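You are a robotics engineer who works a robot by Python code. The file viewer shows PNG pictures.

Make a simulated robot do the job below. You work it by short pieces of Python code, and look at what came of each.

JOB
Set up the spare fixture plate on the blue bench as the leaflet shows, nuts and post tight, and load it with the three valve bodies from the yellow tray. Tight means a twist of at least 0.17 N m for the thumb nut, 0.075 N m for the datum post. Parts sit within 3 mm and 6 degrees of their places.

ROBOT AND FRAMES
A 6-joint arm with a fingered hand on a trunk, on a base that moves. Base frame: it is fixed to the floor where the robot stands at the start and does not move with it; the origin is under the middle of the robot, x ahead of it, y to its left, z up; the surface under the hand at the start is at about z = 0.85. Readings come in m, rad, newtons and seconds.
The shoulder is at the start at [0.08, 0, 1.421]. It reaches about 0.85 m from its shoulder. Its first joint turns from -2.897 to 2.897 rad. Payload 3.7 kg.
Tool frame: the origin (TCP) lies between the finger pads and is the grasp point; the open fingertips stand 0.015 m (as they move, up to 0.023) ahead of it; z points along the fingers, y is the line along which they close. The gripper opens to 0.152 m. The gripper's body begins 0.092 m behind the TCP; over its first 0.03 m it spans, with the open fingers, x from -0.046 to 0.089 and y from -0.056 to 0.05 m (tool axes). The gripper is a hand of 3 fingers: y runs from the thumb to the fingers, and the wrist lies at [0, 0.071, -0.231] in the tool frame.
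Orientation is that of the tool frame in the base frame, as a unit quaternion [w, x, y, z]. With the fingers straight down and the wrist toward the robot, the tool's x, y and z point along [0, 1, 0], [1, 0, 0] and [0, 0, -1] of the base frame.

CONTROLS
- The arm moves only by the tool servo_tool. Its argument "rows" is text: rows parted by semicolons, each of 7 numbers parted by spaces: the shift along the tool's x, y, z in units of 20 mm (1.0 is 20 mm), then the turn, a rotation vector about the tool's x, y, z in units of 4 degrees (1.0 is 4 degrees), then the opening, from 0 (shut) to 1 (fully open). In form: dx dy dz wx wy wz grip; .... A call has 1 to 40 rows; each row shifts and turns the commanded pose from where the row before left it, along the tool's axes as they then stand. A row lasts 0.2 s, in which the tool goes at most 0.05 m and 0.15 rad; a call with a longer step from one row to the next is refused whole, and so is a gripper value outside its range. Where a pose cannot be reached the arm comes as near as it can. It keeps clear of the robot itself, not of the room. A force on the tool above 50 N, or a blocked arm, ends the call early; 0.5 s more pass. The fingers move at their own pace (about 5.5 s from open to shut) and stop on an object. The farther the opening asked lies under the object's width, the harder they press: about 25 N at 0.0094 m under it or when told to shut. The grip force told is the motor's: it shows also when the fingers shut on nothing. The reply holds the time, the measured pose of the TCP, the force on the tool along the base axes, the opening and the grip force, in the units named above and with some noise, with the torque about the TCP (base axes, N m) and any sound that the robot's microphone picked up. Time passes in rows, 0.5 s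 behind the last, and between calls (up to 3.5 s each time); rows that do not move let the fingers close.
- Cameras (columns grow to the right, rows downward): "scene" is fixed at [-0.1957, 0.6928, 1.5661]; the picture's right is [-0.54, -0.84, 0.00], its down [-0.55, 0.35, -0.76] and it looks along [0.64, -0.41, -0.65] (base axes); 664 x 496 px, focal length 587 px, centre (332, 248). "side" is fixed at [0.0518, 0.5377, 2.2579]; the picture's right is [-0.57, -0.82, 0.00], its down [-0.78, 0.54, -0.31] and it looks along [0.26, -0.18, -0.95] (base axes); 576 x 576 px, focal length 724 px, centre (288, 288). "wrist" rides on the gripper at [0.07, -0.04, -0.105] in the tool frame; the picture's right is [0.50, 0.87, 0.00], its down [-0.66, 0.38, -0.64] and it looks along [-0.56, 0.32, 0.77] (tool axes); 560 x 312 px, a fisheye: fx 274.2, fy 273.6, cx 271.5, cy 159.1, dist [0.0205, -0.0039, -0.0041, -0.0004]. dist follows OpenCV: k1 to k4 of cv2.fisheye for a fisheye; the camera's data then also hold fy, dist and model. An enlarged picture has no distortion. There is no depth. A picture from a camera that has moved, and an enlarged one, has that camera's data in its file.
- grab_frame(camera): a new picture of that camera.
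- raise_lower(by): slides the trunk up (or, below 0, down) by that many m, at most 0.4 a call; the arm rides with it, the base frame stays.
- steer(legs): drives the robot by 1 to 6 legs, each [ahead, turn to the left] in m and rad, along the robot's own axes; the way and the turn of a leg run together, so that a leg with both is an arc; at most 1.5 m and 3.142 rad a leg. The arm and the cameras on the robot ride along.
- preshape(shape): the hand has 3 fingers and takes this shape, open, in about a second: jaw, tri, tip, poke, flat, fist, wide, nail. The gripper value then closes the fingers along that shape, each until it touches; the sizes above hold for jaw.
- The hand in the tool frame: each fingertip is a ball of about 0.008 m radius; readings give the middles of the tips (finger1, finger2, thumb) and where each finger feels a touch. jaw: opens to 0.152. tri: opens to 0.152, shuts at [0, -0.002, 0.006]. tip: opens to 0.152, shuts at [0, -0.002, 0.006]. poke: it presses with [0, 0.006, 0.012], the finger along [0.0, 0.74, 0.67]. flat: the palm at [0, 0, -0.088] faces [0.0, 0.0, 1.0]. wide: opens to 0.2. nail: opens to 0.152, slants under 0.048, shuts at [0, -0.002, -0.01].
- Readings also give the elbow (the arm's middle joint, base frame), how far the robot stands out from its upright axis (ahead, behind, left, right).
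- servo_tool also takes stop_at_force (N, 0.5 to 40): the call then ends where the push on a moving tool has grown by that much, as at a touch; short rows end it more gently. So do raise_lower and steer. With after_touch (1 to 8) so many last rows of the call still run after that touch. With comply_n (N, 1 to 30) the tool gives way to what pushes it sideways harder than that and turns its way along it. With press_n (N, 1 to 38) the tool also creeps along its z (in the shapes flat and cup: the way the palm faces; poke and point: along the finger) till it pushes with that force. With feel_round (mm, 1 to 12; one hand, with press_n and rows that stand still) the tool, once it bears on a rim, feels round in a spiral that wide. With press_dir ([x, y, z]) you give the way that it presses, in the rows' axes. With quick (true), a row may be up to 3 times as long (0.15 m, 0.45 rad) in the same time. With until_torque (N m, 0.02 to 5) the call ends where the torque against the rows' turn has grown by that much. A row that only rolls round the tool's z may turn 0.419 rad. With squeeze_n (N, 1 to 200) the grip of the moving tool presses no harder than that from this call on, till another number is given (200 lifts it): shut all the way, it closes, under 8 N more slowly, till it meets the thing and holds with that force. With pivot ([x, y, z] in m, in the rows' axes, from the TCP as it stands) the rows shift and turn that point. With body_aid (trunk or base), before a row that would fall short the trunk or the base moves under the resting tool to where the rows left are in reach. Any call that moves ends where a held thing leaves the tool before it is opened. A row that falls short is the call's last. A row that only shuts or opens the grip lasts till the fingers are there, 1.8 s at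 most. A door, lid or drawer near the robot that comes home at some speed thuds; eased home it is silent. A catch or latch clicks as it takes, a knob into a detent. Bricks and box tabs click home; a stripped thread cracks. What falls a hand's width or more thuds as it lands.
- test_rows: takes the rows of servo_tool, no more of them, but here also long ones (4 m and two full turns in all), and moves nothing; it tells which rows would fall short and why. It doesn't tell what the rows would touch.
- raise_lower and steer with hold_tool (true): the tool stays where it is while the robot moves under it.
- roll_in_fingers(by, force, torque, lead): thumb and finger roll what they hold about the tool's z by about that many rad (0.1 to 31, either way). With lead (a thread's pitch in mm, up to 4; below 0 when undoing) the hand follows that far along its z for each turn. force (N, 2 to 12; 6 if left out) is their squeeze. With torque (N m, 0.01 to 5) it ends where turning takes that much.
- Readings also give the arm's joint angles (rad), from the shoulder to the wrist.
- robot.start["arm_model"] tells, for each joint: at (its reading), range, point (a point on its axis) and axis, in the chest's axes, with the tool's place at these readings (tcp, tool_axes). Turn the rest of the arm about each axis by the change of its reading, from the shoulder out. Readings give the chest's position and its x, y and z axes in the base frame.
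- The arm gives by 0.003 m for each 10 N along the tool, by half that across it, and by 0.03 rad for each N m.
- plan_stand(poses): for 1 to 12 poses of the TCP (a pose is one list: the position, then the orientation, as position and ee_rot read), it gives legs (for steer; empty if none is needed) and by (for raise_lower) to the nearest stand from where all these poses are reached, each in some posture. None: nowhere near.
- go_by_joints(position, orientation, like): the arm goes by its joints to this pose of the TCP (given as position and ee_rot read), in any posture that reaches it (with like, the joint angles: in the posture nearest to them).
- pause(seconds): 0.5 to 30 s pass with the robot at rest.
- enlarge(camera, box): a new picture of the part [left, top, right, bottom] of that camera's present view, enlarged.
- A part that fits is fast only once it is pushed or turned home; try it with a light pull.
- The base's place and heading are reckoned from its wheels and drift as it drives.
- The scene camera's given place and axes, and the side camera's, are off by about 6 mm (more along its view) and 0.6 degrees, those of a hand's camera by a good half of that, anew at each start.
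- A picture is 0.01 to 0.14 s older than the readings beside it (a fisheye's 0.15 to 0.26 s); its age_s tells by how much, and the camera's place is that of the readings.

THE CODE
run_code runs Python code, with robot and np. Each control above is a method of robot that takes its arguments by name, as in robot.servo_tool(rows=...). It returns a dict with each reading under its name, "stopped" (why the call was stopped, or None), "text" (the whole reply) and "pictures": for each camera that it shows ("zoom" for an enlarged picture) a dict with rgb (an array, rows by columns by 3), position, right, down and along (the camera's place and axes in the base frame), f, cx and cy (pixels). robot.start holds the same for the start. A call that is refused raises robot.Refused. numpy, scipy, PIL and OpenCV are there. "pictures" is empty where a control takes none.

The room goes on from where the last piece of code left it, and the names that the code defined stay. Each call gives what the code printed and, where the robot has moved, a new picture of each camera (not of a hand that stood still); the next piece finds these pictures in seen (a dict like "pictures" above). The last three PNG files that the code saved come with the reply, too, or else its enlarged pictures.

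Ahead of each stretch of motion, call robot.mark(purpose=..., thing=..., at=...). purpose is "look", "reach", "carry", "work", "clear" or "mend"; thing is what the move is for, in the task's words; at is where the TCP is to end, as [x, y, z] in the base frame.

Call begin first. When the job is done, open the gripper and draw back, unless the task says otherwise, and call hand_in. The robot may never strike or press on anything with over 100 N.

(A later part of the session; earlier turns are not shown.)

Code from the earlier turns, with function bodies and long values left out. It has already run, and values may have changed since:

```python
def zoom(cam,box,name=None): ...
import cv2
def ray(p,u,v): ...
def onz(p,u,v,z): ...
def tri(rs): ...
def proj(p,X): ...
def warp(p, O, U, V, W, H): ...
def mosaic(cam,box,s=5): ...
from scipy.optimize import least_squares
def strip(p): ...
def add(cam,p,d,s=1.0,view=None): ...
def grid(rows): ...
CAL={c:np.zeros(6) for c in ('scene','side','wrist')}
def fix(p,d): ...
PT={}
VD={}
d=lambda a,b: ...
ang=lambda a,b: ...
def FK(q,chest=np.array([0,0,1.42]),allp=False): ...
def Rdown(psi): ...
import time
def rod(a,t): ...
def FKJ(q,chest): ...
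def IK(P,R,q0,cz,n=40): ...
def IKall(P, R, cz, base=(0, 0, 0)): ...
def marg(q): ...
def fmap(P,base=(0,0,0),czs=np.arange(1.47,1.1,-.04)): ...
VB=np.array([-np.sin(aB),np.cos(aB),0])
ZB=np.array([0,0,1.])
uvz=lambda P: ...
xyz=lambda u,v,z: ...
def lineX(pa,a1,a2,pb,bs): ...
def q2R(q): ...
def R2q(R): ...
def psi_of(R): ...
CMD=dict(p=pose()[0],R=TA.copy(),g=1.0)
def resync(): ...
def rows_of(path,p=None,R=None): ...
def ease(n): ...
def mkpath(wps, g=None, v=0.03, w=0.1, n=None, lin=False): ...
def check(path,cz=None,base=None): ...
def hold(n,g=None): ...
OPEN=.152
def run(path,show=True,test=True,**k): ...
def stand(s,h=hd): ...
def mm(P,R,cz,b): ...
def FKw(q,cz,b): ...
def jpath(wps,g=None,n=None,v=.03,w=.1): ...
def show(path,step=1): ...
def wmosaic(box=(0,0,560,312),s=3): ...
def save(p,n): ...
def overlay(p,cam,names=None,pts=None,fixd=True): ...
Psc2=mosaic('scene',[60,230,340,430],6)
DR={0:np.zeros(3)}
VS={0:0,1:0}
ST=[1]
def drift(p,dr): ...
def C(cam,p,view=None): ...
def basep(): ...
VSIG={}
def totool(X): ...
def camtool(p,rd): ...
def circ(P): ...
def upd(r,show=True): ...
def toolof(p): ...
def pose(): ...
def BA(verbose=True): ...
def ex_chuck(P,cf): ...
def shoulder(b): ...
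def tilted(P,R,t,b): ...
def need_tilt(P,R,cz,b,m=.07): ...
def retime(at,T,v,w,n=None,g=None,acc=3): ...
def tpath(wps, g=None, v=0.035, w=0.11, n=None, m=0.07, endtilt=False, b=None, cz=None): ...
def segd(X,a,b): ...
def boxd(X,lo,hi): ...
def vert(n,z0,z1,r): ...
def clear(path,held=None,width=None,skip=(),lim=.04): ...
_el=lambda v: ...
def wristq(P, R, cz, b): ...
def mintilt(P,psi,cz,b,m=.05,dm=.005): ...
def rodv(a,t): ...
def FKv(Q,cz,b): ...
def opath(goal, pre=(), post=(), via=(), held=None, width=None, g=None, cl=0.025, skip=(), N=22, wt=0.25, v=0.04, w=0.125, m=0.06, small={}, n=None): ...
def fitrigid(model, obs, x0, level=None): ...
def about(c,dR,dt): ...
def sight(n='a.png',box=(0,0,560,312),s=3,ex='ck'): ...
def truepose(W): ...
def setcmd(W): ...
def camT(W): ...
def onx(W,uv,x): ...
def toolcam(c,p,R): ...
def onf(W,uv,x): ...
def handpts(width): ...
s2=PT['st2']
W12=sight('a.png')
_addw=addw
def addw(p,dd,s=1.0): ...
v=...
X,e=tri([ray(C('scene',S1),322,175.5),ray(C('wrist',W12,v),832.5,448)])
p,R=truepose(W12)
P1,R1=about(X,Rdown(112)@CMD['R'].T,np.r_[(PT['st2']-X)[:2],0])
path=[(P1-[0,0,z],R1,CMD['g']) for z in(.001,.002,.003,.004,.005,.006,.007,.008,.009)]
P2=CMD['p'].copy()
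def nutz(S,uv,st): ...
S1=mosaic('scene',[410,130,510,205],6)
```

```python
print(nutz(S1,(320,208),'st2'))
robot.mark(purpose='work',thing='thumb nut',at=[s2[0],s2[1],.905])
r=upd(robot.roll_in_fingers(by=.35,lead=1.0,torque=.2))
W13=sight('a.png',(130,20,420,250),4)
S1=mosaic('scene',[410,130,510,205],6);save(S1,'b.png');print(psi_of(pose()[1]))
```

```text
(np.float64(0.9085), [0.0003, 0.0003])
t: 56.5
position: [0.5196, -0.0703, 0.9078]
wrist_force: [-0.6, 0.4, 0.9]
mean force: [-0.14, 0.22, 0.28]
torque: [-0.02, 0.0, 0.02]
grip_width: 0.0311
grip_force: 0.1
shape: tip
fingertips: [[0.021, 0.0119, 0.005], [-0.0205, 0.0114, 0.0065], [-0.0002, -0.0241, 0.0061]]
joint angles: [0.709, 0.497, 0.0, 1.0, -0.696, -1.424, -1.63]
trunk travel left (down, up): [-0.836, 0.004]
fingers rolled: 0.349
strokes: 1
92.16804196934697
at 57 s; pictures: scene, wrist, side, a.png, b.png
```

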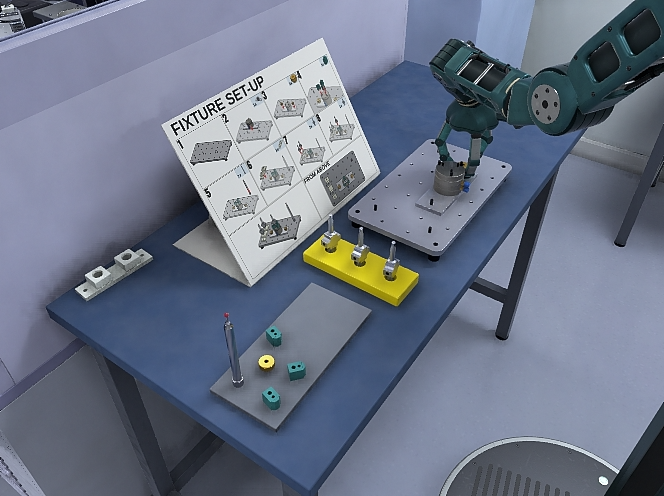

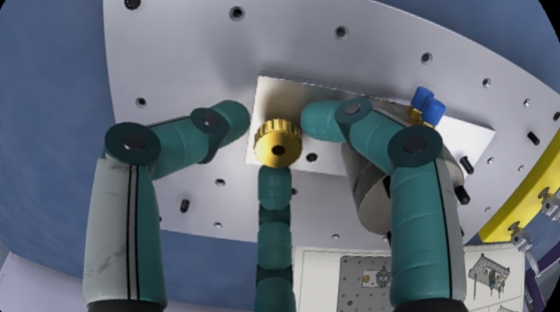

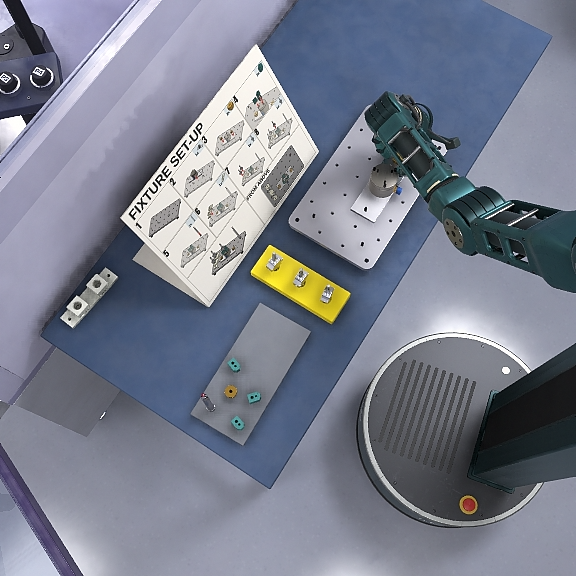

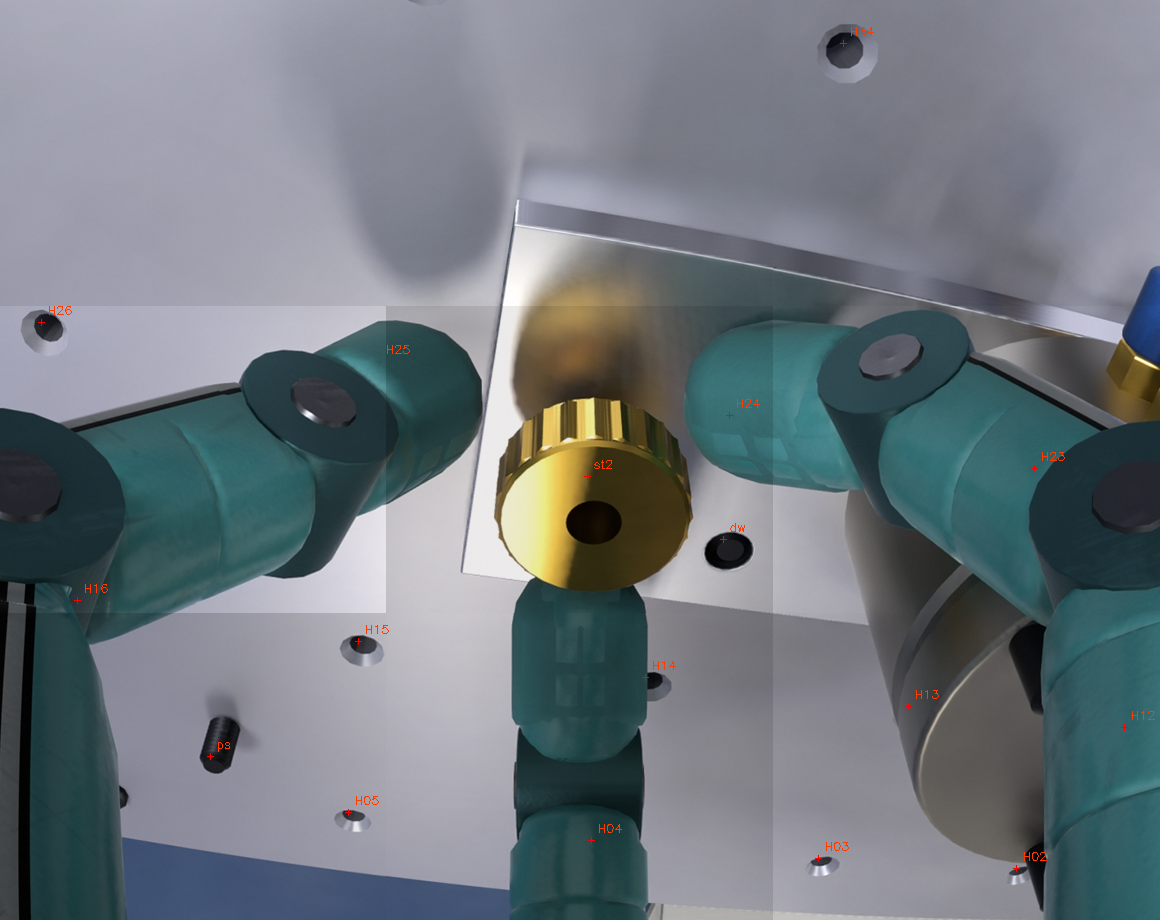

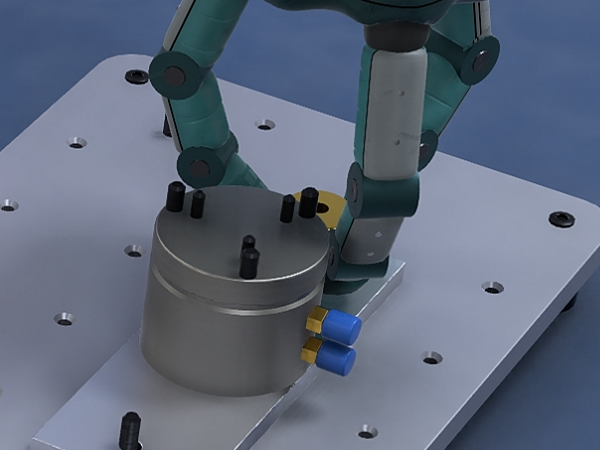

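```python
def pnp(W,dd,s=1.0):
    v=addw(W,dd,s);X=np.array([PT[n] for n in dd]);uv=np.array(list(dd.values()),float)
    f=lambda x:np.r_[((proj(drift(fix(W,CAL['wrist']+x),DR[VS[v]]),X)-uv)/s/.6).ravel(),x/[.0008,.0008,.0008,.003,.003,.003]]
    so=least_squares(f,np.zeros(6),x_scale=.001);VD[v]=so.x
    p,R=truepose(W);print('pnp max res %.1f'%(np.abs(so.fun[:-6]).max()*s*.6),'vd',so.x,'tool',p,'psi %.2f'%psi_of(R),'z',R[:,2]);setcmd(W);return C('wrist',W,v)
cw=pnp(W13,dict(H26=(44.5,332),H34=(847.5,53),H15=(362,650.5),H05=(352.5,821),H03=(822,866),H02=(1018,876)),1.3)
X,e=tri([ray(cw,594,522),ray(C('scene',S1),320,208)]);print(X,e,PT['st2'])
HW=22.
def rollrows(deg,n,g):
    u=np.diff(np.r_[0,.5*ease(n)+.5*np.arange(1,n+1)/n]);return [f'0 0 0 0 0 {deg*k/4:.4f} {g:.4f}' for k in u]
GO,GC=.030/OPEN,.019/OPEN
grow=lambda g,dz=0:[f'0 0 {dz/.02:.4f} 0 0 0 {g:.4f}']
def brief(r):print('t',r['t'],'pos',r['position'],'psi %.1f'%psi_of(q2R(r['ee_rot'])),'F',r.get('mean force',r['wrist_force']),'T',r['torque'],'w',r['grip_width'],r['grip_force'],r['stopped'],[l for l in r['text'].split('\n') if 'sound' in l or 'heard' in l or 'reach' in l])
Pc=np.r_[PT['st2'][:2],.9075]
r=run(mkpath([(Pc,Rdown(112.4+HW))],n=7,g=GO),show=False);brief(r)
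t0=time.time()
r=upd(robot.servo_tool(rows=';'.join(grow(GC)+grow(GC,.0004)+rollrows(2*HW,4,GC)),until_torque=.15));print(time.time()-t0)
```

```text
pnp max res 0.8 vd [-0.0005 -0.0009  0.      0.0035 -0.0008  0.0007] tool [ 0.5197 -0.0718  0.9074] psi 92.11 z [ 0.0008  0.0015 -1.    ]
[ 0.5193 -0.0695  0.9088] [0.0002, 0.0002] [ 0.5198 -0.0694  0.9015]
pose err mm [ 1.2  -1.05  0.29] deg [-0.43  0.06 -0.18]
t 58.5 pos [0.5206, -0.0691, 0.9075] psi 134.3 F [0.8, 1.0, -0.6] T [-0.01, -0.02, 0.0] w 0.0292 0.0 None []
t: 61.2
position: [0.5192, -0.0672, 0.9072]
wrist_force: [-0.6, -2.4, 0.7]
torque: [-0.02, 0.03, 0.01]
grip_width: 0.0221
grip_force: 7.6
shape: tip
fingertips: [[0.0143, 0.0089, 0.0063], [-0.0151, 0.0091, 0.005], [-0.0002, -0.0186, 0.0043]]
touch: [[0.0107, 0.007, 0.0065], [-0.0099, 0.0066, 0.0046], [-0.0015, -0.0127, 0.0044]]
joint angles: [0.703, 0.513, 0.0, 0.97, -0.7, -1.442, -1.592]
joints allow a turn about the tool's z of: [0.698, -1.222]
trunk travel left (down, up): [-0.836, 0.004]
1.169646978378296
at 61 s; pictures: scene, wrist, side
```

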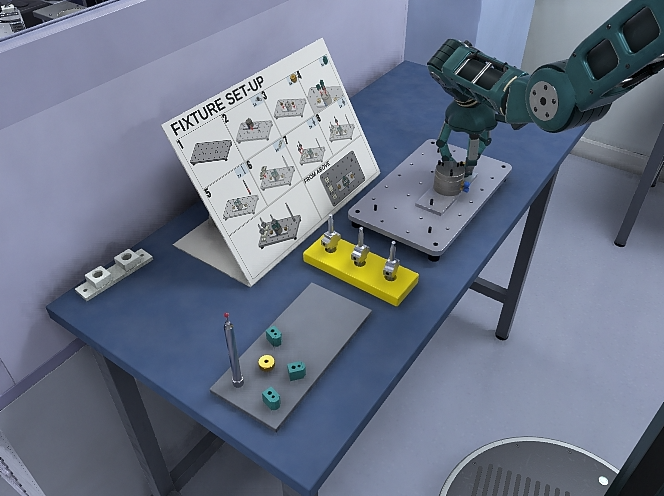

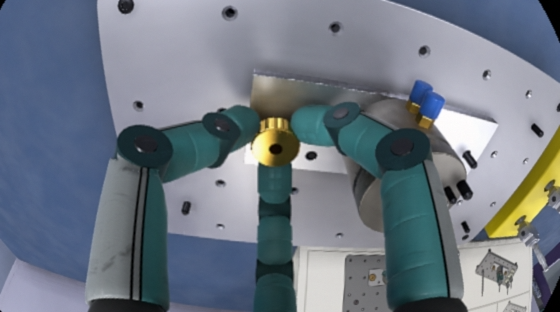

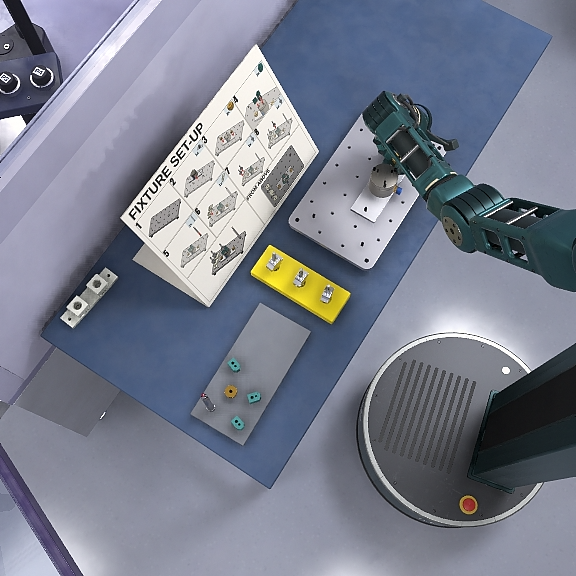

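```python
def stroke(deg,go,gc,dz=0.,n=4,**k):
    r=robot.servo_tool(rows=';'.join(grow(go)+rollrows(-deg,n,go)+grow(gc)+[x.replace('0 0 0 ',f'0 0 {dz/n/.02:.5f} ',1) for x in rollrows(deg,n,gc)]),**k);upd(r,False);brief(r);return r
for i in range(7):
    r=stroke(2*HW,GO,GC,dz=.00006)
    if r['stopped'] or r['torque'][2]>.08:break
def nutview(st,box):
    S=mosaic('scene',box,6);im=cv2.resize(S['rgb'],None,fx=3,fy=3,interpolation=cv2.INTER_CUBIC)
    for z in np.arange(.903,.9101,.001):
        u,v=proj(C('scene',S),np.r_[PT[st][:2],z])*3;cv2.line(im,(int(u)-(14 if round(z*1000)%5==0 else 4),int(v)),(int(u)+4,int(v)),(0,255,0),1)
    save(im,'b.png');return S
S1=nutview('st2',[445,150,485,185]);W13=sight('a.png',(130,20,420,250),4)
```

```text
t 65.3 pos [0.5212, -0.067, 0.9067] psi 90.5 F [1.3, -0.5, -0.1] T [-0.02, 0.0, 0.01] w 0.0202 2.6 None []
t 69.2 pos [0.5202, -0.0683, 0.9066] psi 90.2 F [-0.2, -2.0, 0.1] T [-0.01, 0.02, 0.0] w 0.0224 6.6 None []
t 73.1 pos [0.5196, -0.0665, 0.9072] psi 89.9 F [1.9, -0.7, 0.8] T [-0.02, -0.01, 0.06] w 0.022 8.6 None []
t 77.0 pos [0.5203, -0.0672, 0.9055] psi 90.3 F [0.7, -0.4, -0.2] T [-0.01, 0.02, 0.04] w 0.0242 11.5 None []
t 80.9 pos [0.5203, -0.0665, 0.9072] psi 90.1 F [1.8, 0.1, 0.4] T [0.0, -0.03, 0.03] w 0.0246 10.7 None []
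t 84.6 pos [0.52, -0.0663, 0.9072] psi 90.1 F [1.2, -1.3, -0.8] T [-0.01, -0.01, -0.01] w 0.0246 10.7 None []
t 88.3 pos [0.5199, -0.0681, 0.9067] psi 90.1 F [0.6, -1.3, 0.4] T [0.0, -0.01, 0.02] w 0.0226 9.5 None []
at 88 s; pictures: scene, wrist, side, b.png, a.png
```

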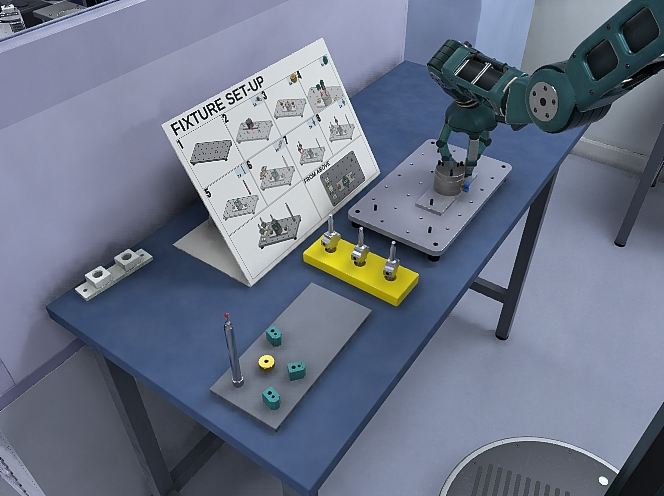

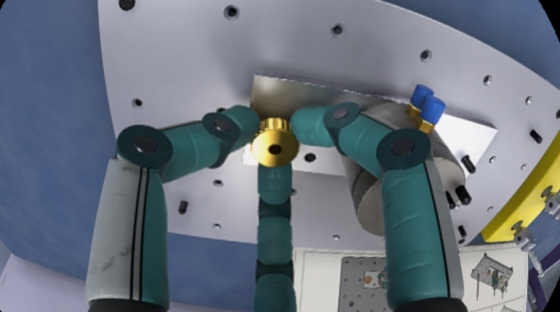

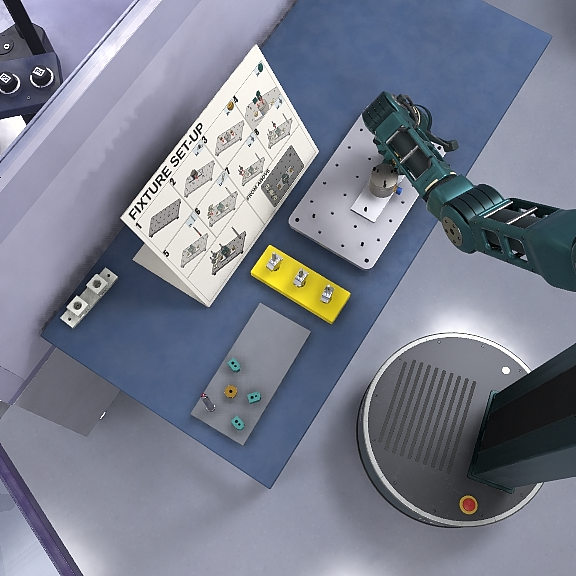

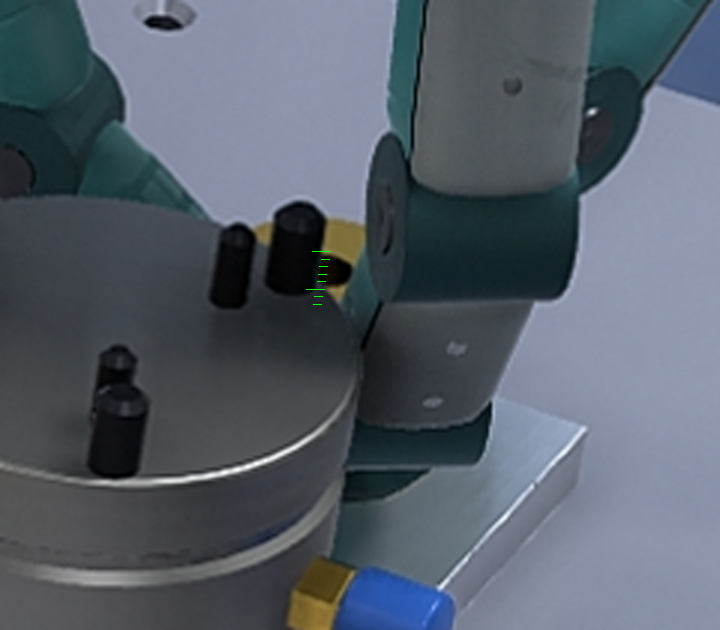

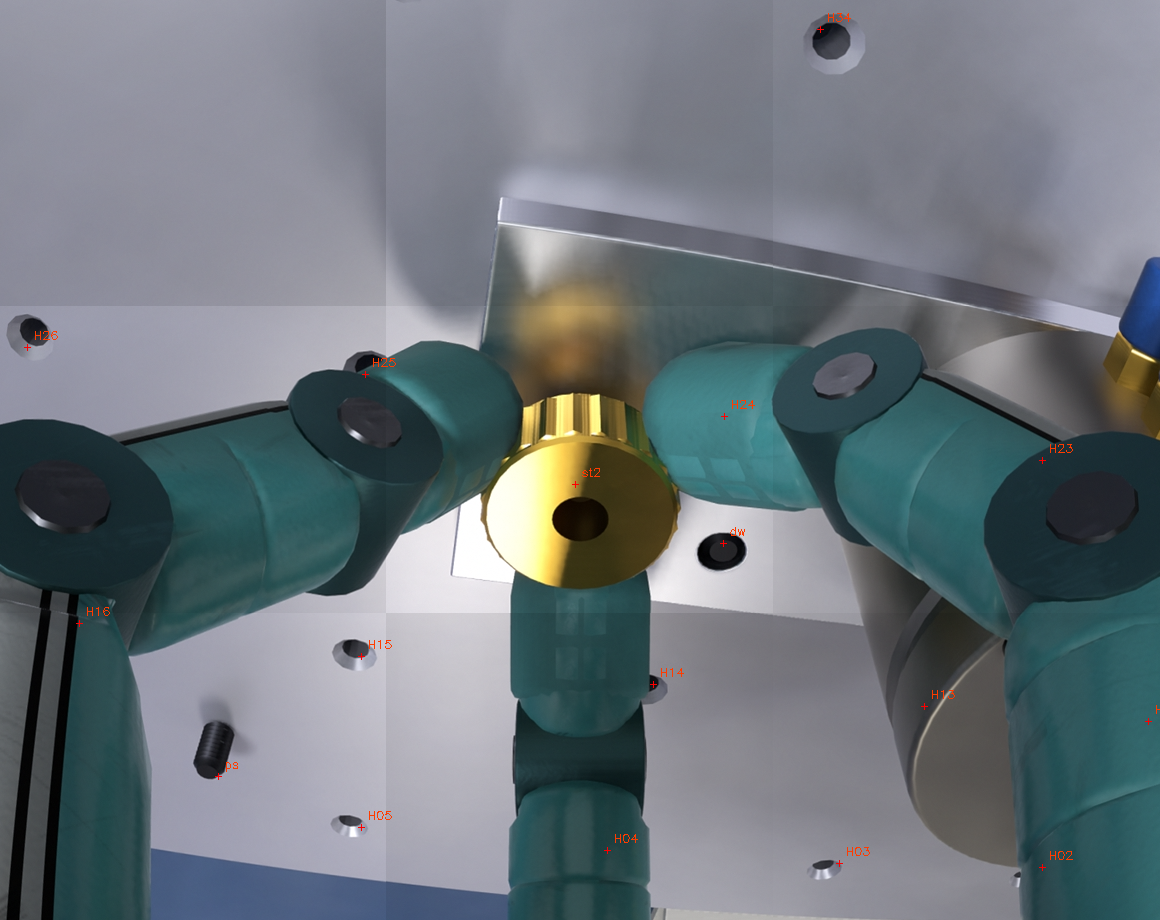

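```python
GC=.018/OPEN
def stroke2(deg,go,gc,tq,dz=0.,n=4,nt=6):
    r=robot.servo_tool(rows=';'.join(grow(go)+rollrows(-deg,n,go)+grow(gc)))
    if r['stopped']:upd(r);return r
    r=robot.servo_tool(rows=';'.join([x.replace('0 0 0 ',f'0 0 {dz/nt/.02:.5f} ',1) for x in rollrows(deg,nt,gc)]),until_torque=tq);upd(r,False);brief(r);return r
for i in range(14):
    r=stroke(2*HW,GO,GC,dz=.00005)
    if r['stopped'] or r['torque'][2]>.09:break
else:
    for i in range(14):
        r=stroke2(2*HW,GO,GC,.1,dz=.00003)
        if r['stopped'] or r['torque'][2]>.09:break
print(r['text'])
S1=nutview('st2',[445,150,485,185]);W13=sight('a.png',(130,20,420,250),4)
```

```text
t 92.2 pos [0.5194, -0.067, 0.9064] psi 90.3 F [0.4, -0.8, 0.5] T [-0.04, -0.06, -0.01] w 0.0244 11.6 None []
t 96.1 pos [0.5196, -0.0664, 0.9078] psi 90.2 F [1.6, -1.9, -0.2] T [0.02, 0.0, 0.04] w 0.0247 15.0 None []
t 99.8 pos [0.5199, -0.0663, 0.9073] psi 90.2 F [3.8, 0.2, 0.5] T [0.0, -0.01, 0.04] w 0.026 17.2 None []
t 103.8 pos [0.5212, -0.0678, 0.9075] psi 90.2 F [2.1, -1.4, 0.0] T [-0.05, -0.02, 0.03] w 0.0237 15.2 None []
t 107.8 pos [0.52, -0.0688, 0.9074] psi 90.1 F [2.0, -1.2, 0.7] T [-0.01, -0.03, 0.01] w 0.023 14.0 None []
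t 111.8 pos [0.5202, -0.0684, 0.9071] psi 90.2 F [1.0, -0.3, 0.4] T [0.0, -0.03, 0.04] w 0.0235 11.0 None []
t 115.8 pos [0.5195, -0.0687, 0.9069] psi 90.0 F [-1.8, -1.7, -0.5] T [-0.03, 0.01, 0.04] w 0.023 15.2 None []
t 119.7 pos [0.5197, -0.0663, 0.9056] psi 90.5 F [3.0, -1.6, 0.1] T [-0.03, -0.04, 0.04] w 0.0231 14.9 None []
t 123.6 pos [0.5197, -0.0666, 0.9057] psi 90.6 F [-1.0, -1.5, 0.3] T [-0.01, -0.01, 0.02] w 0.0229 10.0 None []
t 127.4 pos [0.5196, -0.0662, 0.9061] psi 90.5 F [1.5, -0.1, 0.8] T [0.02, -0.02, 0.0] w 0.023 9.8 None []
t 131.1 pos [0.5199, -0.0662, 0.9056] psi 90.0 F [3.3, -0.7, -0.9] T [-0.02, 0.02, 0.05] w 0.0216 9.6 None []
t 134.9 pos [0.5202, -0.0661, 0.9061] psi 90.2 F [2.9, -1.9, 1.0] T [0.0, -0.02, 0.02] w 0.0217 11.2 None []
t 139.0 pos [0.5196, -0.0661, 0.9054] psi 90.2 F [3.3, -1.3, -0.2] T [-0.03, -0.03, 0.01] w 0.0235 15.1 None []
t 142.8 pos [0.5185, -0.0669, 0.9068] psi 90.5 F [-0.5, -2.3, -0.3] T [-0.03, 0.04, 0.04] w 0.0243 17.2 None []
t 147.4 pos [0.5215, -0.0686, 0.9063] psi 90.2 F [4.0, -1.5, -0.4] T [-0.05, -0.03, 0.06] w 0.0241 16.8 None []
t 153.0 pos [0.5213, -0.0664, 0.9067] psi 90.3 F [2.5, -1.0, -0.3] T [-0.03, -0.01, -0.01] w 0.0234 11.3 None []
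t 157.8 pos [0.5204, -0.0674, 0.9075] psi 90.3 F [0.8, -0.7, 0.3] T [-0.01, 0.01, 0.08] w 0.0212 6.4 None []
t 162.8 pos [0.5212, -0.0674, 0.9065] psi 90.2 F [1.4, -3.4, 0.0] T [-0.02, 0.02, 0.03] w 0.0233 13.3 None []
t 168.7 pos [0.5198, -0.0673, 0.9071] psi 90.5 F [-0.8, 0.3, 0.7] T [0.02, 0.0, 0.04] w 0.0241 12.1 None []
t 173.5 pos [0.5203, -0.0684, 0.9078] psi 90.1 F [1.0, -0.9, -0.5] T [-0.04, 0.03, 0.0] w 0.0242 17.8 None []
t 179.0 pos [0.5213, -0.0686, 0.9079] psi 90.1 F [3.0, -0.9, 0.2] T [-0.01, -0.02, 0.01] w 0.0248 18.5 None []
t 183.8 pos [0.5213, -0.0668, 0.9075] psi 90.1 F [3.3, 0.9, -0.1] T [0.0, -0.01, 0.06] w 0.0223 12.1 None []
t 188.6 pos [0.5205, -0.0692, 0.9078] psi 90.5 F [-0.1, 0.6, 0.9] T [-0.02, 0.0, -0.01] w 0.0217 10.4 None []
t 193.3 pos [0.5204, -0.0685, 0.9081] psi 90.3 F [-1.7, -0.2, 0.3] T [0.01, 0.03, 0.04] w 0.0223 12.5 None []
t 198.0 pos [0.5215, -0.0684, 0.9073] psi 90.3 F [-1.5, -0.5, 0.6] T [0.0, 0.04, 0.05] w 0.0238 15.1 None []
t 202.6 pos [0.5213, -0.0686, 0.9072] psi 90.2 F [-0.2, -1.5, -0.1] T [0.01, -0.02, 0.01] w 0.0235 10.7 None []
t 207.4 pos [0.5214, -0.0664, 0.9075] psi 90.3 F [1.7, -1.0, 0.4] T [-0.06, 0.01, 0.08] w 0.0236 14.8 None []
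t 212.0 pos [0.5213, -0.0662, 0.9075] psi 110.8 F [-0.3, 0.9, 0.4] T [0.01, -0.03, 0.02] w 0.0227 13.9 stopped in row 4: the torque grew by the amount asked; the commanded pose is now the measured one []
t: 212.0
position: [0.5213, -0.0662, 0.9075]
ee_rot: [0.002, -0.181, 0.984, 0.001]
wrist_force: [-0.3, 0.9, 0.4]
torque: [0.01, -0.03, 0.02]
grip_width: 0.0227
grip_force: 13.9
shape: tip
fingertips: [[0.0152, 0.0088, 0.0045], [-0.0126, 0.008, 0.0043], [-0.0009, -0.018, 0.0052]]
touch: [[0.012, 0.0049, 0.0043], [-0.0083, 0.005, 0.004], [0.0008, -0.0121, 0.0051]]
joint angles: [0.717, 0.415, 0.0, 1.136, -0.646, -1.258, -1.927]
elbow: [0.2335, 0.0279, 1.1782]
joints allow a turn about the tool's z of: [1.047, -0.873]
trunk travel left (down, up): [-0.836, 0.004]
robot x, y, heading: [-0.0025, -0.0011, 0.612]
stands out: [0.459, 0.268, 0.304, 0.418]
chest position: [0.0006, -0.0015, 1.4756]
chest axes: [[0.8188, 0.5741, 0.0001], [-0.5741, 0.8188, 0.0], [-0.0001, -0.0001, 1.0]]
stopped in row 4: the torque grew by the amount asked; the commanded pose is now the measured one
at 212 s; pictures: scene, wrist, side, b.png, a.png
```

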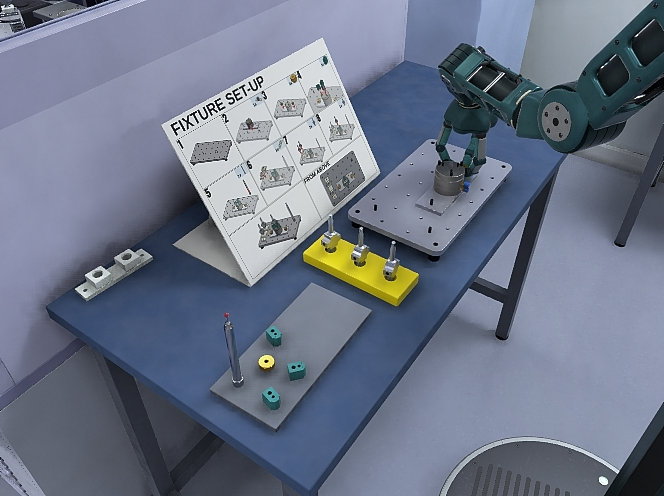

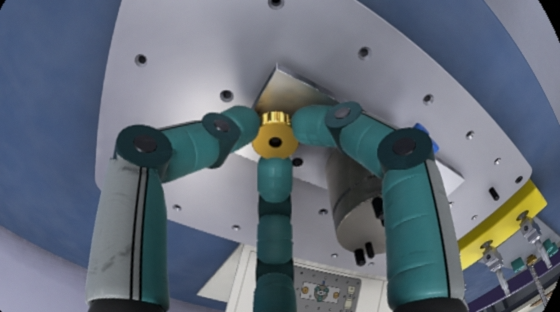

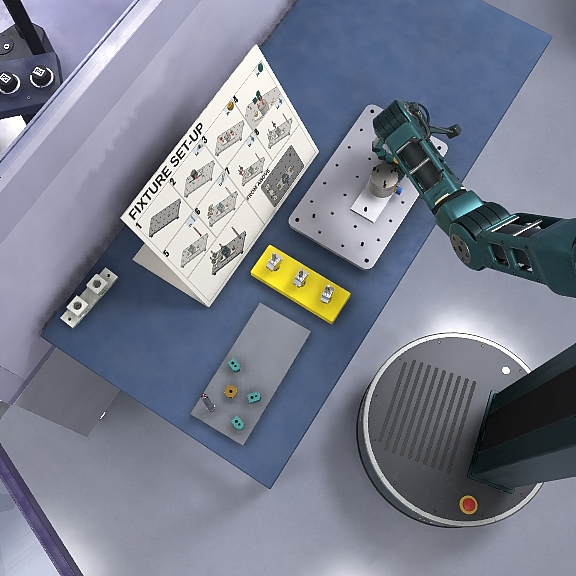

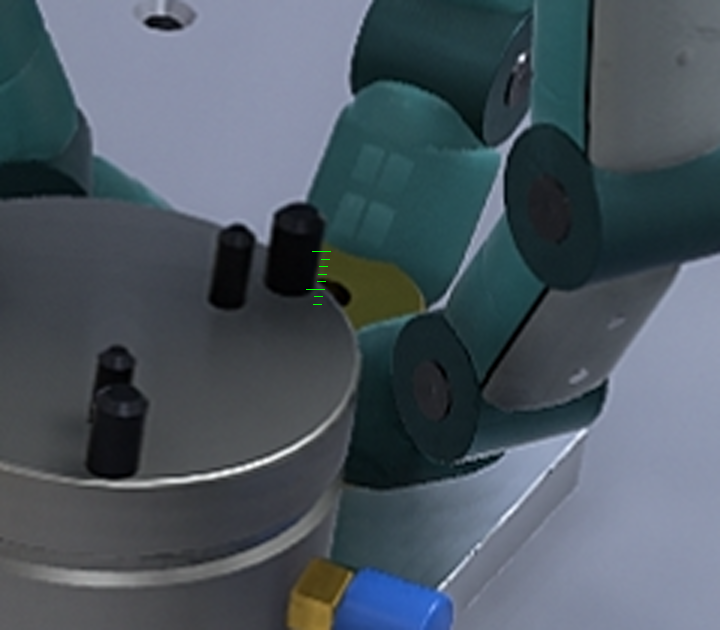

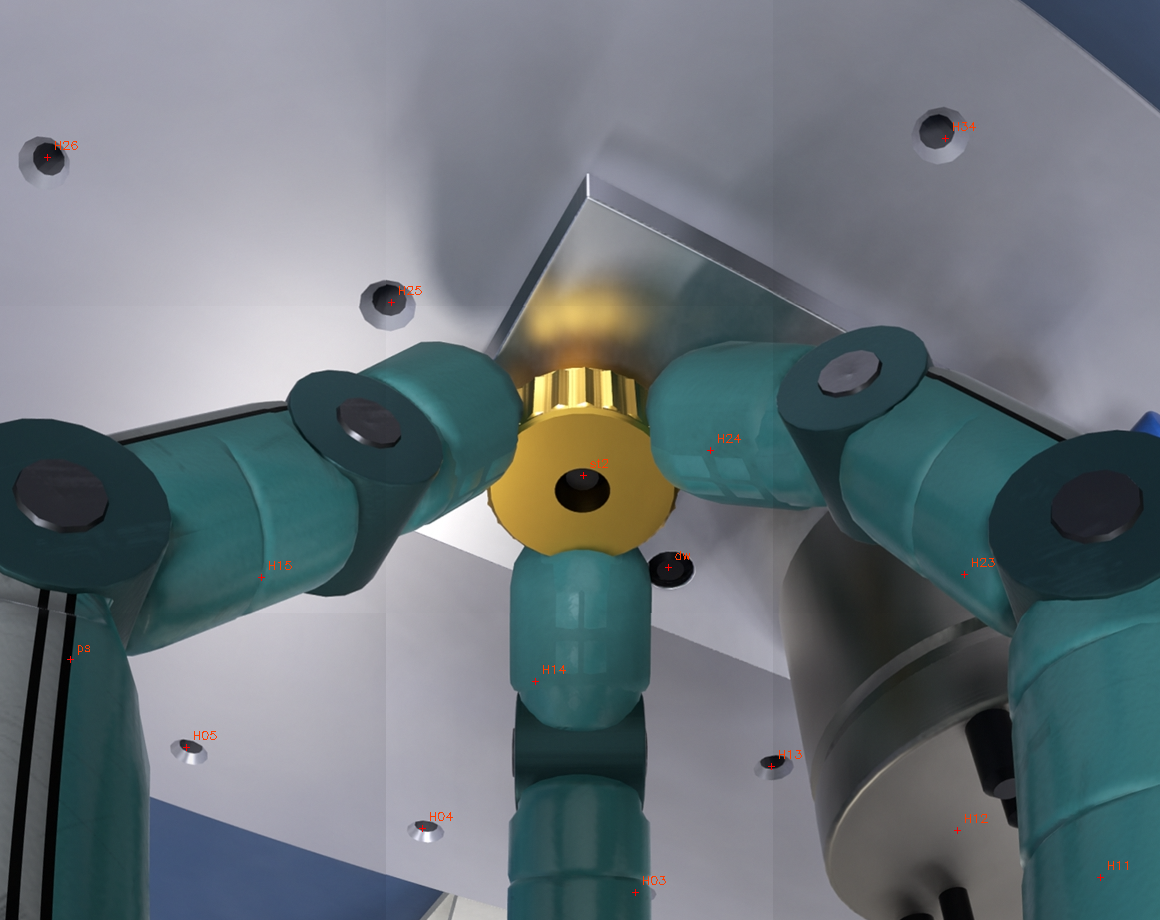

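```python
cw=pnp(W13,dict(H26=(44.5,162),H25=(387.5,304.5),H34=(940,135.5),H05=(189,752),H04=(425.5,831),H13=(773.5,767.5)),1.3)
Pc=np.r_[PT['st2'][:2],.9052];GF=.012/OPEN
path=hold(1,GO)+mkpath([(Pc,Rdown(132))],n=4,g=GO);r=run(path+[(Pc,Rdown(132),GF)]*3)
r=upd(robot.servo_tool(rows=';'.join([f'0 0 0 0 0 {1.6/4} {GF:.4f}']*25),until_torque=.24));brief(r)
W13=sight('a.png',(130,20,420,250),4)
```

```text
pnp max res 0.7 vd [ 0.0009  0.0003  0.0001  0.0029 -0.0045  0.0067] tool [ 0.5209 -0.069   0.9065] psi 110.05 z [ 0.0022 -0.0002 -1.    ]
t: 215.3
position: [0.5194, -0.0682, 0.9051]
wrist_force: [-0.6, -1.6, -0.9]
mean force: [-0.24, -1.31, 0.04]
torque: [-0.02, -0.02, -0.02]
grip_width: 0.02
grip_force: 15.0
shape: tip
fingertips: [[0.0143, 0.008, 0.005], [-0.0149, 0.0092, 0.0046], [0.0008, -0.0186, 0.006]]
touch: [[0.0093, 0.0053, 0.0055], [-0.0109, 0.0051, 0.0046], [-0.0008, -0.0122, 0.0062]]
joint angles: [0.759, 0.339, 0.0, 1.253, -0.483, -1.068, -2.337]
joints allow a turn about the tool's z of: [1.396, -0.349]
trunk travel left (down, up): [-0.836, 0.004]
pose err mm [-1.54 -0.1  -1.4 ] deg [-0.02 -0.06  0.19]
t: 222.2
position: [0.5212, -0.0683, 0.9061]
wrist_force: [1.5, -2.3, 0.4]
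torque: [0.0, 0.03, 0.18]
grip_width: 0.0197
grip_force: 19.8
shape: tip
fingertips: [[0.0148, 0.0081, 0.0059], [-0.0149, 0.0092, 0.0046], [-0.0002, -0.0153, 0.0049]]
touch: [[0.0105, 0.0071, 0.0062], [-0.0099, 0.0065, 0.0047], [-0.0003, -0.0106, 0.005]]
joint angles: [0.712, 0.447, 0.0, 1.077, -0.682, -1.325, -1.794]
joints allow a turn about the tool's z of: [0.873, -0.873]
trunk travel left (down, up): [-0.836, 0.004]
stopped in row 20: the torque grew by the amount asked; the commanded pose is now the measured one
t 222.2 pos [0.5212, -0.0683, 0.9061] psi 103.1 F [1.5, -2.3, 0.4] T [0.0, 0.03, 0.18] w 0.0197 19.8 stopped in row 20: the torque grew by the amount asked; the commanded pose is now the measured one []
at 222 s; pictures: scene, wrist, side, a.png
```

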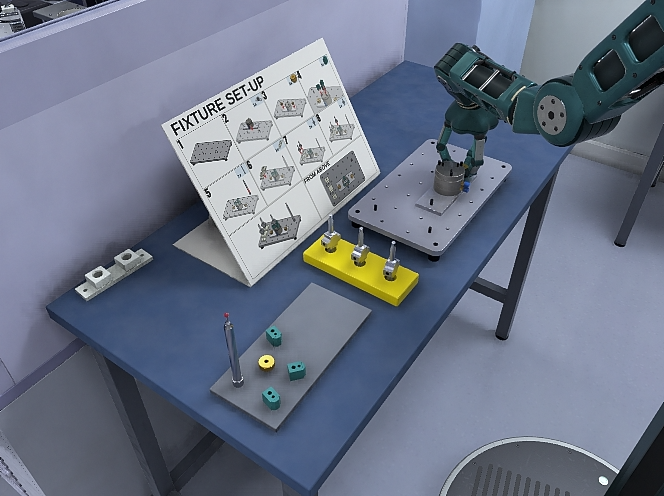

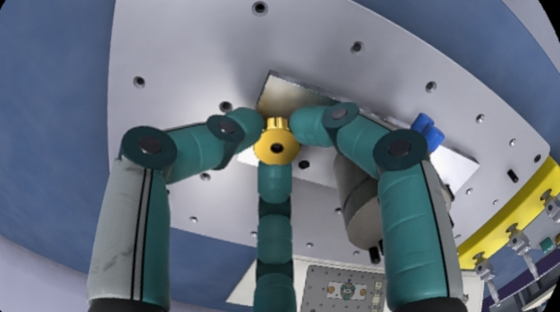

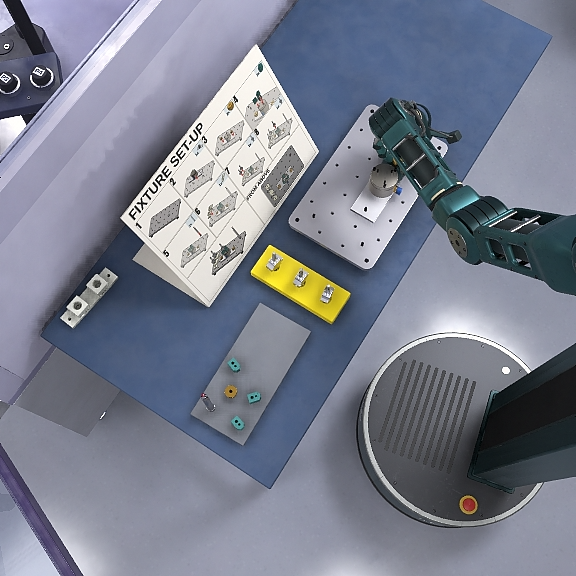

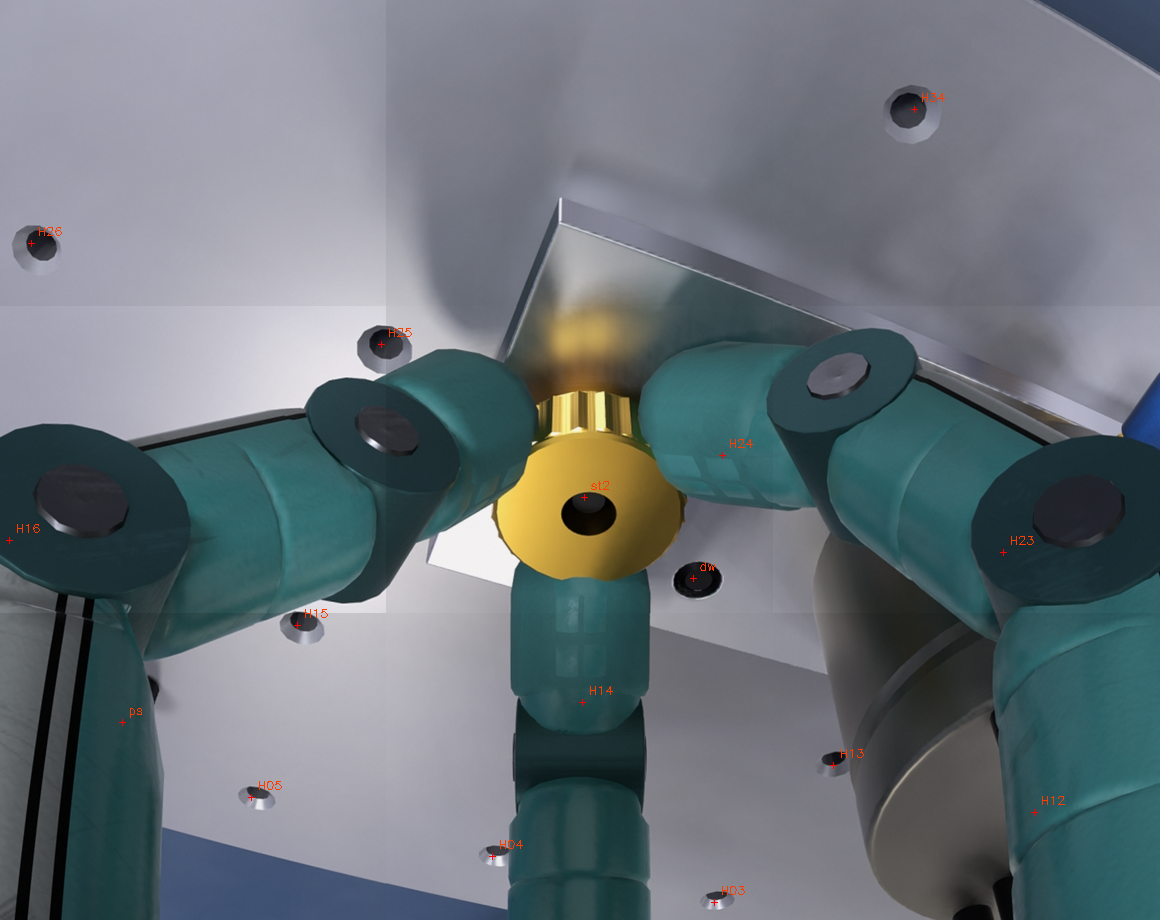

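```python
def tq(n=4):
    T=[robot.pause(seconds=.5)['torque'][2] for i in range(n)];print('torque',T,np.mean(T).round(3));return np.mean(T)
r=upd(robot.servo_tool(rows=';'.join([f'0 0 0 0 0 {1.5/4} {GF:.4f}']*4),until_torque=.15),False);brief(r);tq(3)
W13=sight('a.png',(130,20,420,250),4)
```

```text
t 223.5 pos [0.5211, -0.0685, 0.9061] psi 97.6 F [-0.2, -2.9, -0.3] T [-0.05, 0.04, 0.29] w 0.0198 19.8 None []
torque [0.3, 0.27, 0.3] 0.29
at 225 s; pictures: scene, wrist, side, a.png
```

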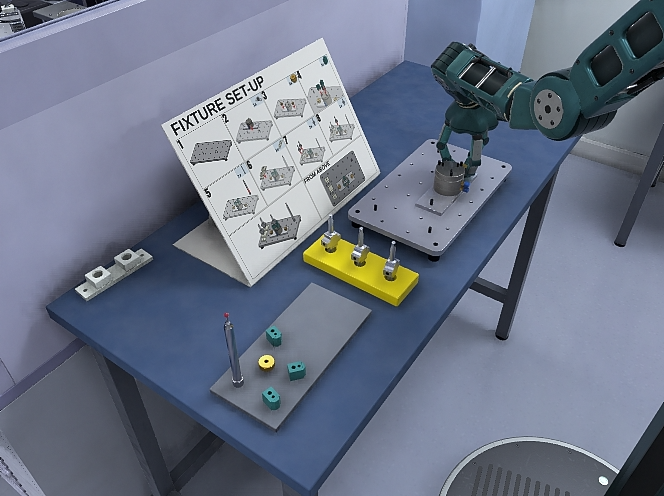

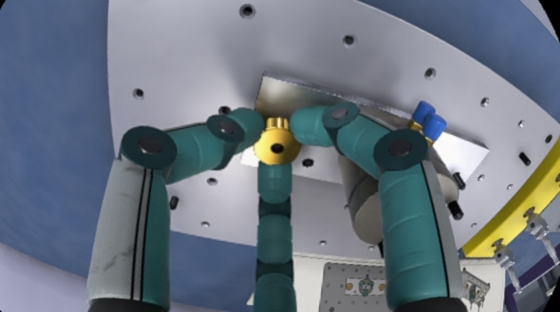

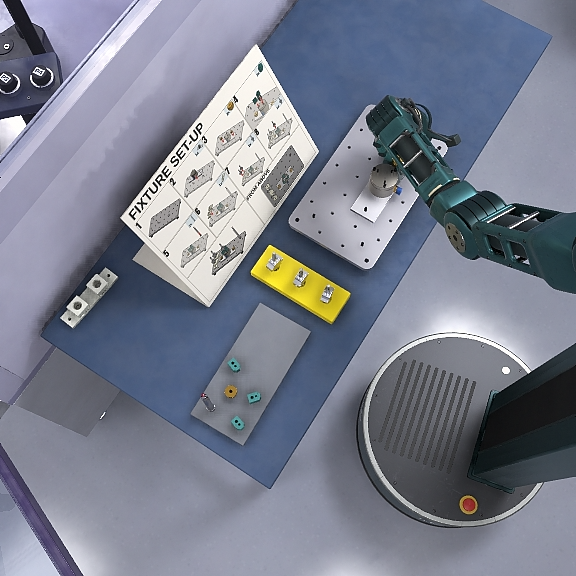

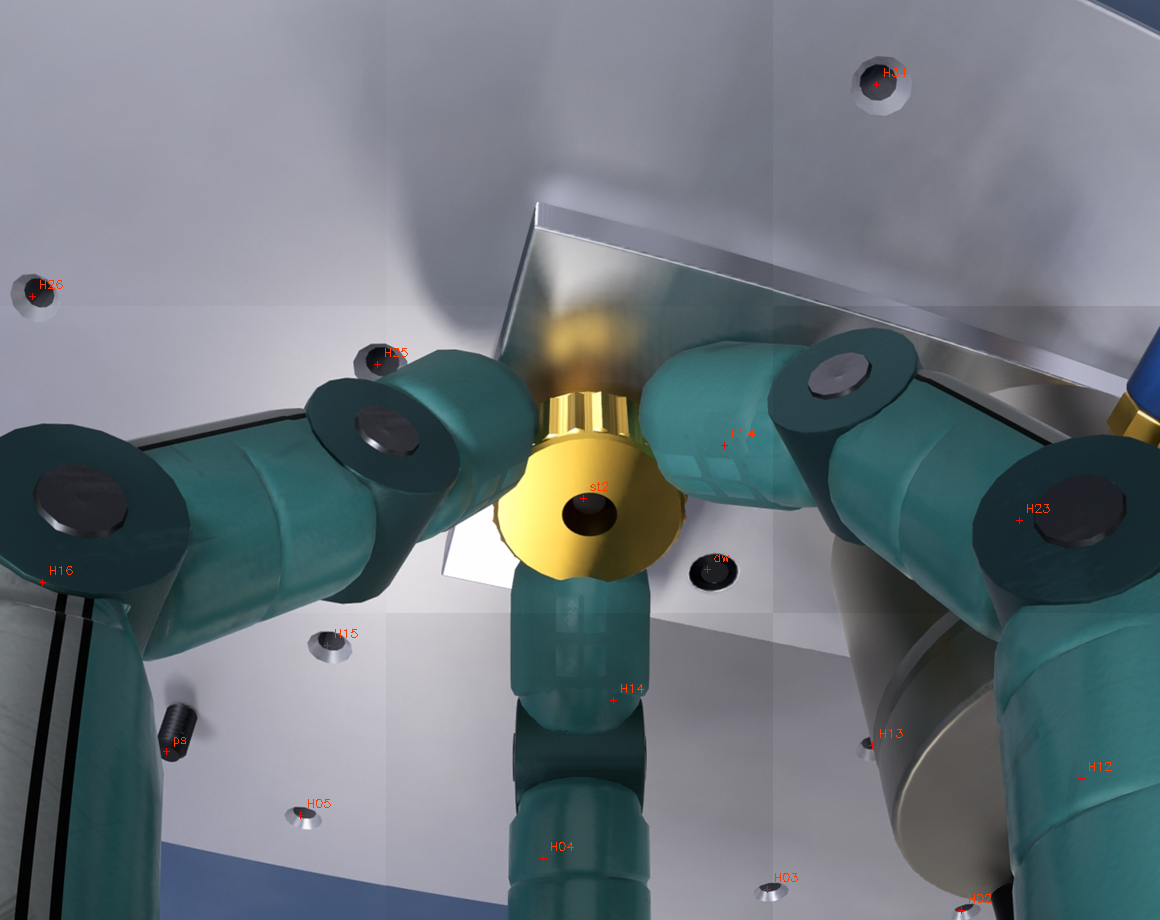

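```python
cw=pnp(W13,dict(H26=(35.5,297.5),H34=(881.5,86),H15=(329.5,646.5),H05=(303.5,817.5),H03=(771,892)),1.3)
s1=PT['st1'];nB=PT['nB'];b0=basep()
def st_(s):return (b0[0]+s*np.cos(b0[2]),b0[1]+s*np.sin(b0[2]),b0[2])
for s in(0,-.015,-.025,-.035):
    print(s,[mm([s1[0],s1[1],.907],Rdown(p),1.475,st_(s)) for p in(30,40,50,60,74)],[round(float(wristq(np.array([s1[0],s1[1],.905]),Rdown(p),1.475,st_(s))[0]),3) for p in(30,50)])
print([mm([s1[0],s1[1],.907],Rdown(p),1.475,b0) for p in(150,165,170,175,180,185,190,195)])
aw=(nB-PT['ball'])*[1,1,0];print(np.linalg.norm(aw),np.degrees(np.arctan2(-aw[1],-aw[0])));aw/=np.linalg.norm(aw)
def lean(R,dirv,t):return rod(np.cross(ZB,dirv),np.radians(t))@R
RB=lean(Rdown(214),aw,10)
for s in(0,-.025):print([mm(nB+[0,0,z],RB,1.475,st_(s)) for z in(0,.03,.08,.15)])
cs=C('scene',Psc2);print('post shoulder',tri([ray(cs,1011,580),(PT['ball'],ZB)]),'collar top',tri([ray(cs,1066,891),(PT['ball'],ZB)]),'foot',tri([ray(cs,1070,918),(PT['ball'],ZB)]))
print('r',tri([ray(cs,1014,750),(PT['ball'],ZB)])[1],tri([ray(cs,1068,750),(PT['ball'],ZB)])[1])
print({k:(np.linalg.norm((PT[k]-nB)[:2]).round(3),round(ang('nB',k))) for k in('j1b','j1s','j2b','j2s','j3b','j3s')})
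print({k:(np.linalg.norm((PT[k]-PT['ball'])[:2]).round(3),round(ang(k,'ball'))) for k in('j1b','j1s','j2b','j2s','j3b','j3s')})
```

```text
pnp max res 1.1 vd [-0.0003 -0.0001  0.0003  0.0013 -0.0013 -0.0007] tool [ 0.5194 -0.0714  0.905 ] psi 97.23 z [-0.0001 -0.0057 -1.    ]
0 ['-0.07', '-0.03', ' 0.01', ' 0.06', ' 0.16'] [0.578, 0.567]
-0.015 ['-0.02', ' 0.01', ' 0.04', ' 0.09', ' 0.18'] [0.588, 0.577]
-0.025 [' 0.03', ' 0.05', ' 0.07', ' 0.12', ' 0.20'] [0.595, 0.585]
-0.035 [' 0.10', ' 0.10', ' 0.11', ' 0.15', ' 0.22'] [0.603, 0.592]
[' 0.58', ' 0.25', ' 0.14', ' 0.01', '-0.11', '-0.04', ' 0.08', ' 0.20']
0.048045543576769364 93.55699396059171
[' 0.60', ' 0.53', ' 0.46', ' 0.39']
[' 0.60', ' 0.52', ' 0.44', ' 0.37']
post shoulder (array([0.3156, 0.534 , 0.9829]), [0.0001, 0.0001]) collar top (array([0.3156, 0.534 , 0.8716]), [0.0, 0.0]) foot (array([0.3156, 0.5341, 0.861 ]), [0.0001, 0.0001])
r [0.0029, 0.0029] [0.0031, 0.0031]
{'j1b': (np.float64(0.054), -38), 'j1s': (np.float64(0.049), -45), 'j2b': (np.float64(0.043), -142), 'j2s': (np.float64(0.05), -137), 'j3b': (np.float64(0.059), 157), 'j3s': (np.float64(0.066), 161)}
{'j1b': (np.float64(0.093), 119), 'j1s': (np.float64(0.09), 115), 'j2b': (np.float64(0.081), 67), 'j2s': (np.float64(0.089), 68), 'j3b': (np.float64(0.057), 26), 'j3s': (np.float64(0.065), 24)}
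at 225 s; pictures: none, as the robot has not moved
```

```python
robot.mark(purpose='clear',thing='thumb nut',at=[s2[0],s2[1],.985])
g=.036/OPEN
path=hold(1,g)+mkpath([(np.r_[s2[:2],.93],Rdown(101)),(np.r_[s2[:2],.985]+.012*VB,Rdown(112))],n=5,g=g);clear(path)
r=run(path,show=False);brief(r)
robot.mark(purpose='reach',thing='thumb nut',at=[nB[0],nB[1],.877])
r=upd(robot.steer(legs=[[-.028,0]]));DR[3]=DR[2].copy();ST[0]=3
```

```text
clearance {'st2': (0.012, 0, 12), 'table': (0.008, 0, 12), 'chuck': (0.001, 0, 12)}
pose err mm [0.65 1.76 0.18] deg [ 0.09 -0.31 -0.47]
t 227.6 pos [0.515, -0.0557, 0.9865] psi 111.9 F [-0.2, 0.3, -0.5] T [-0.02, -0.01, 0.02] w 0.0369 0.0 None []
t: 229.0
position: [0.4925, -0.0736, 0.9875]
wrist_force: [-0.1, -0.6, 0.6]
torque: [0.03, -0.03, 0.0]
grip_width: 0.0369
grip_force: 0.0
shape: tip
fingertips: [[0.0227, 0.0139, 0.0067], [-0.0216, 0.0127, 0.0052], [-0.0005, -0.0268, 0.0058]]
joint angles: [0.696, 0.396, 0.0, 1.47, -0.611, -1.517, -2.108]
trunk travel left (down, up): [-0.836, 0.004]
at 229 s; pictures: scene, wrist, side
```

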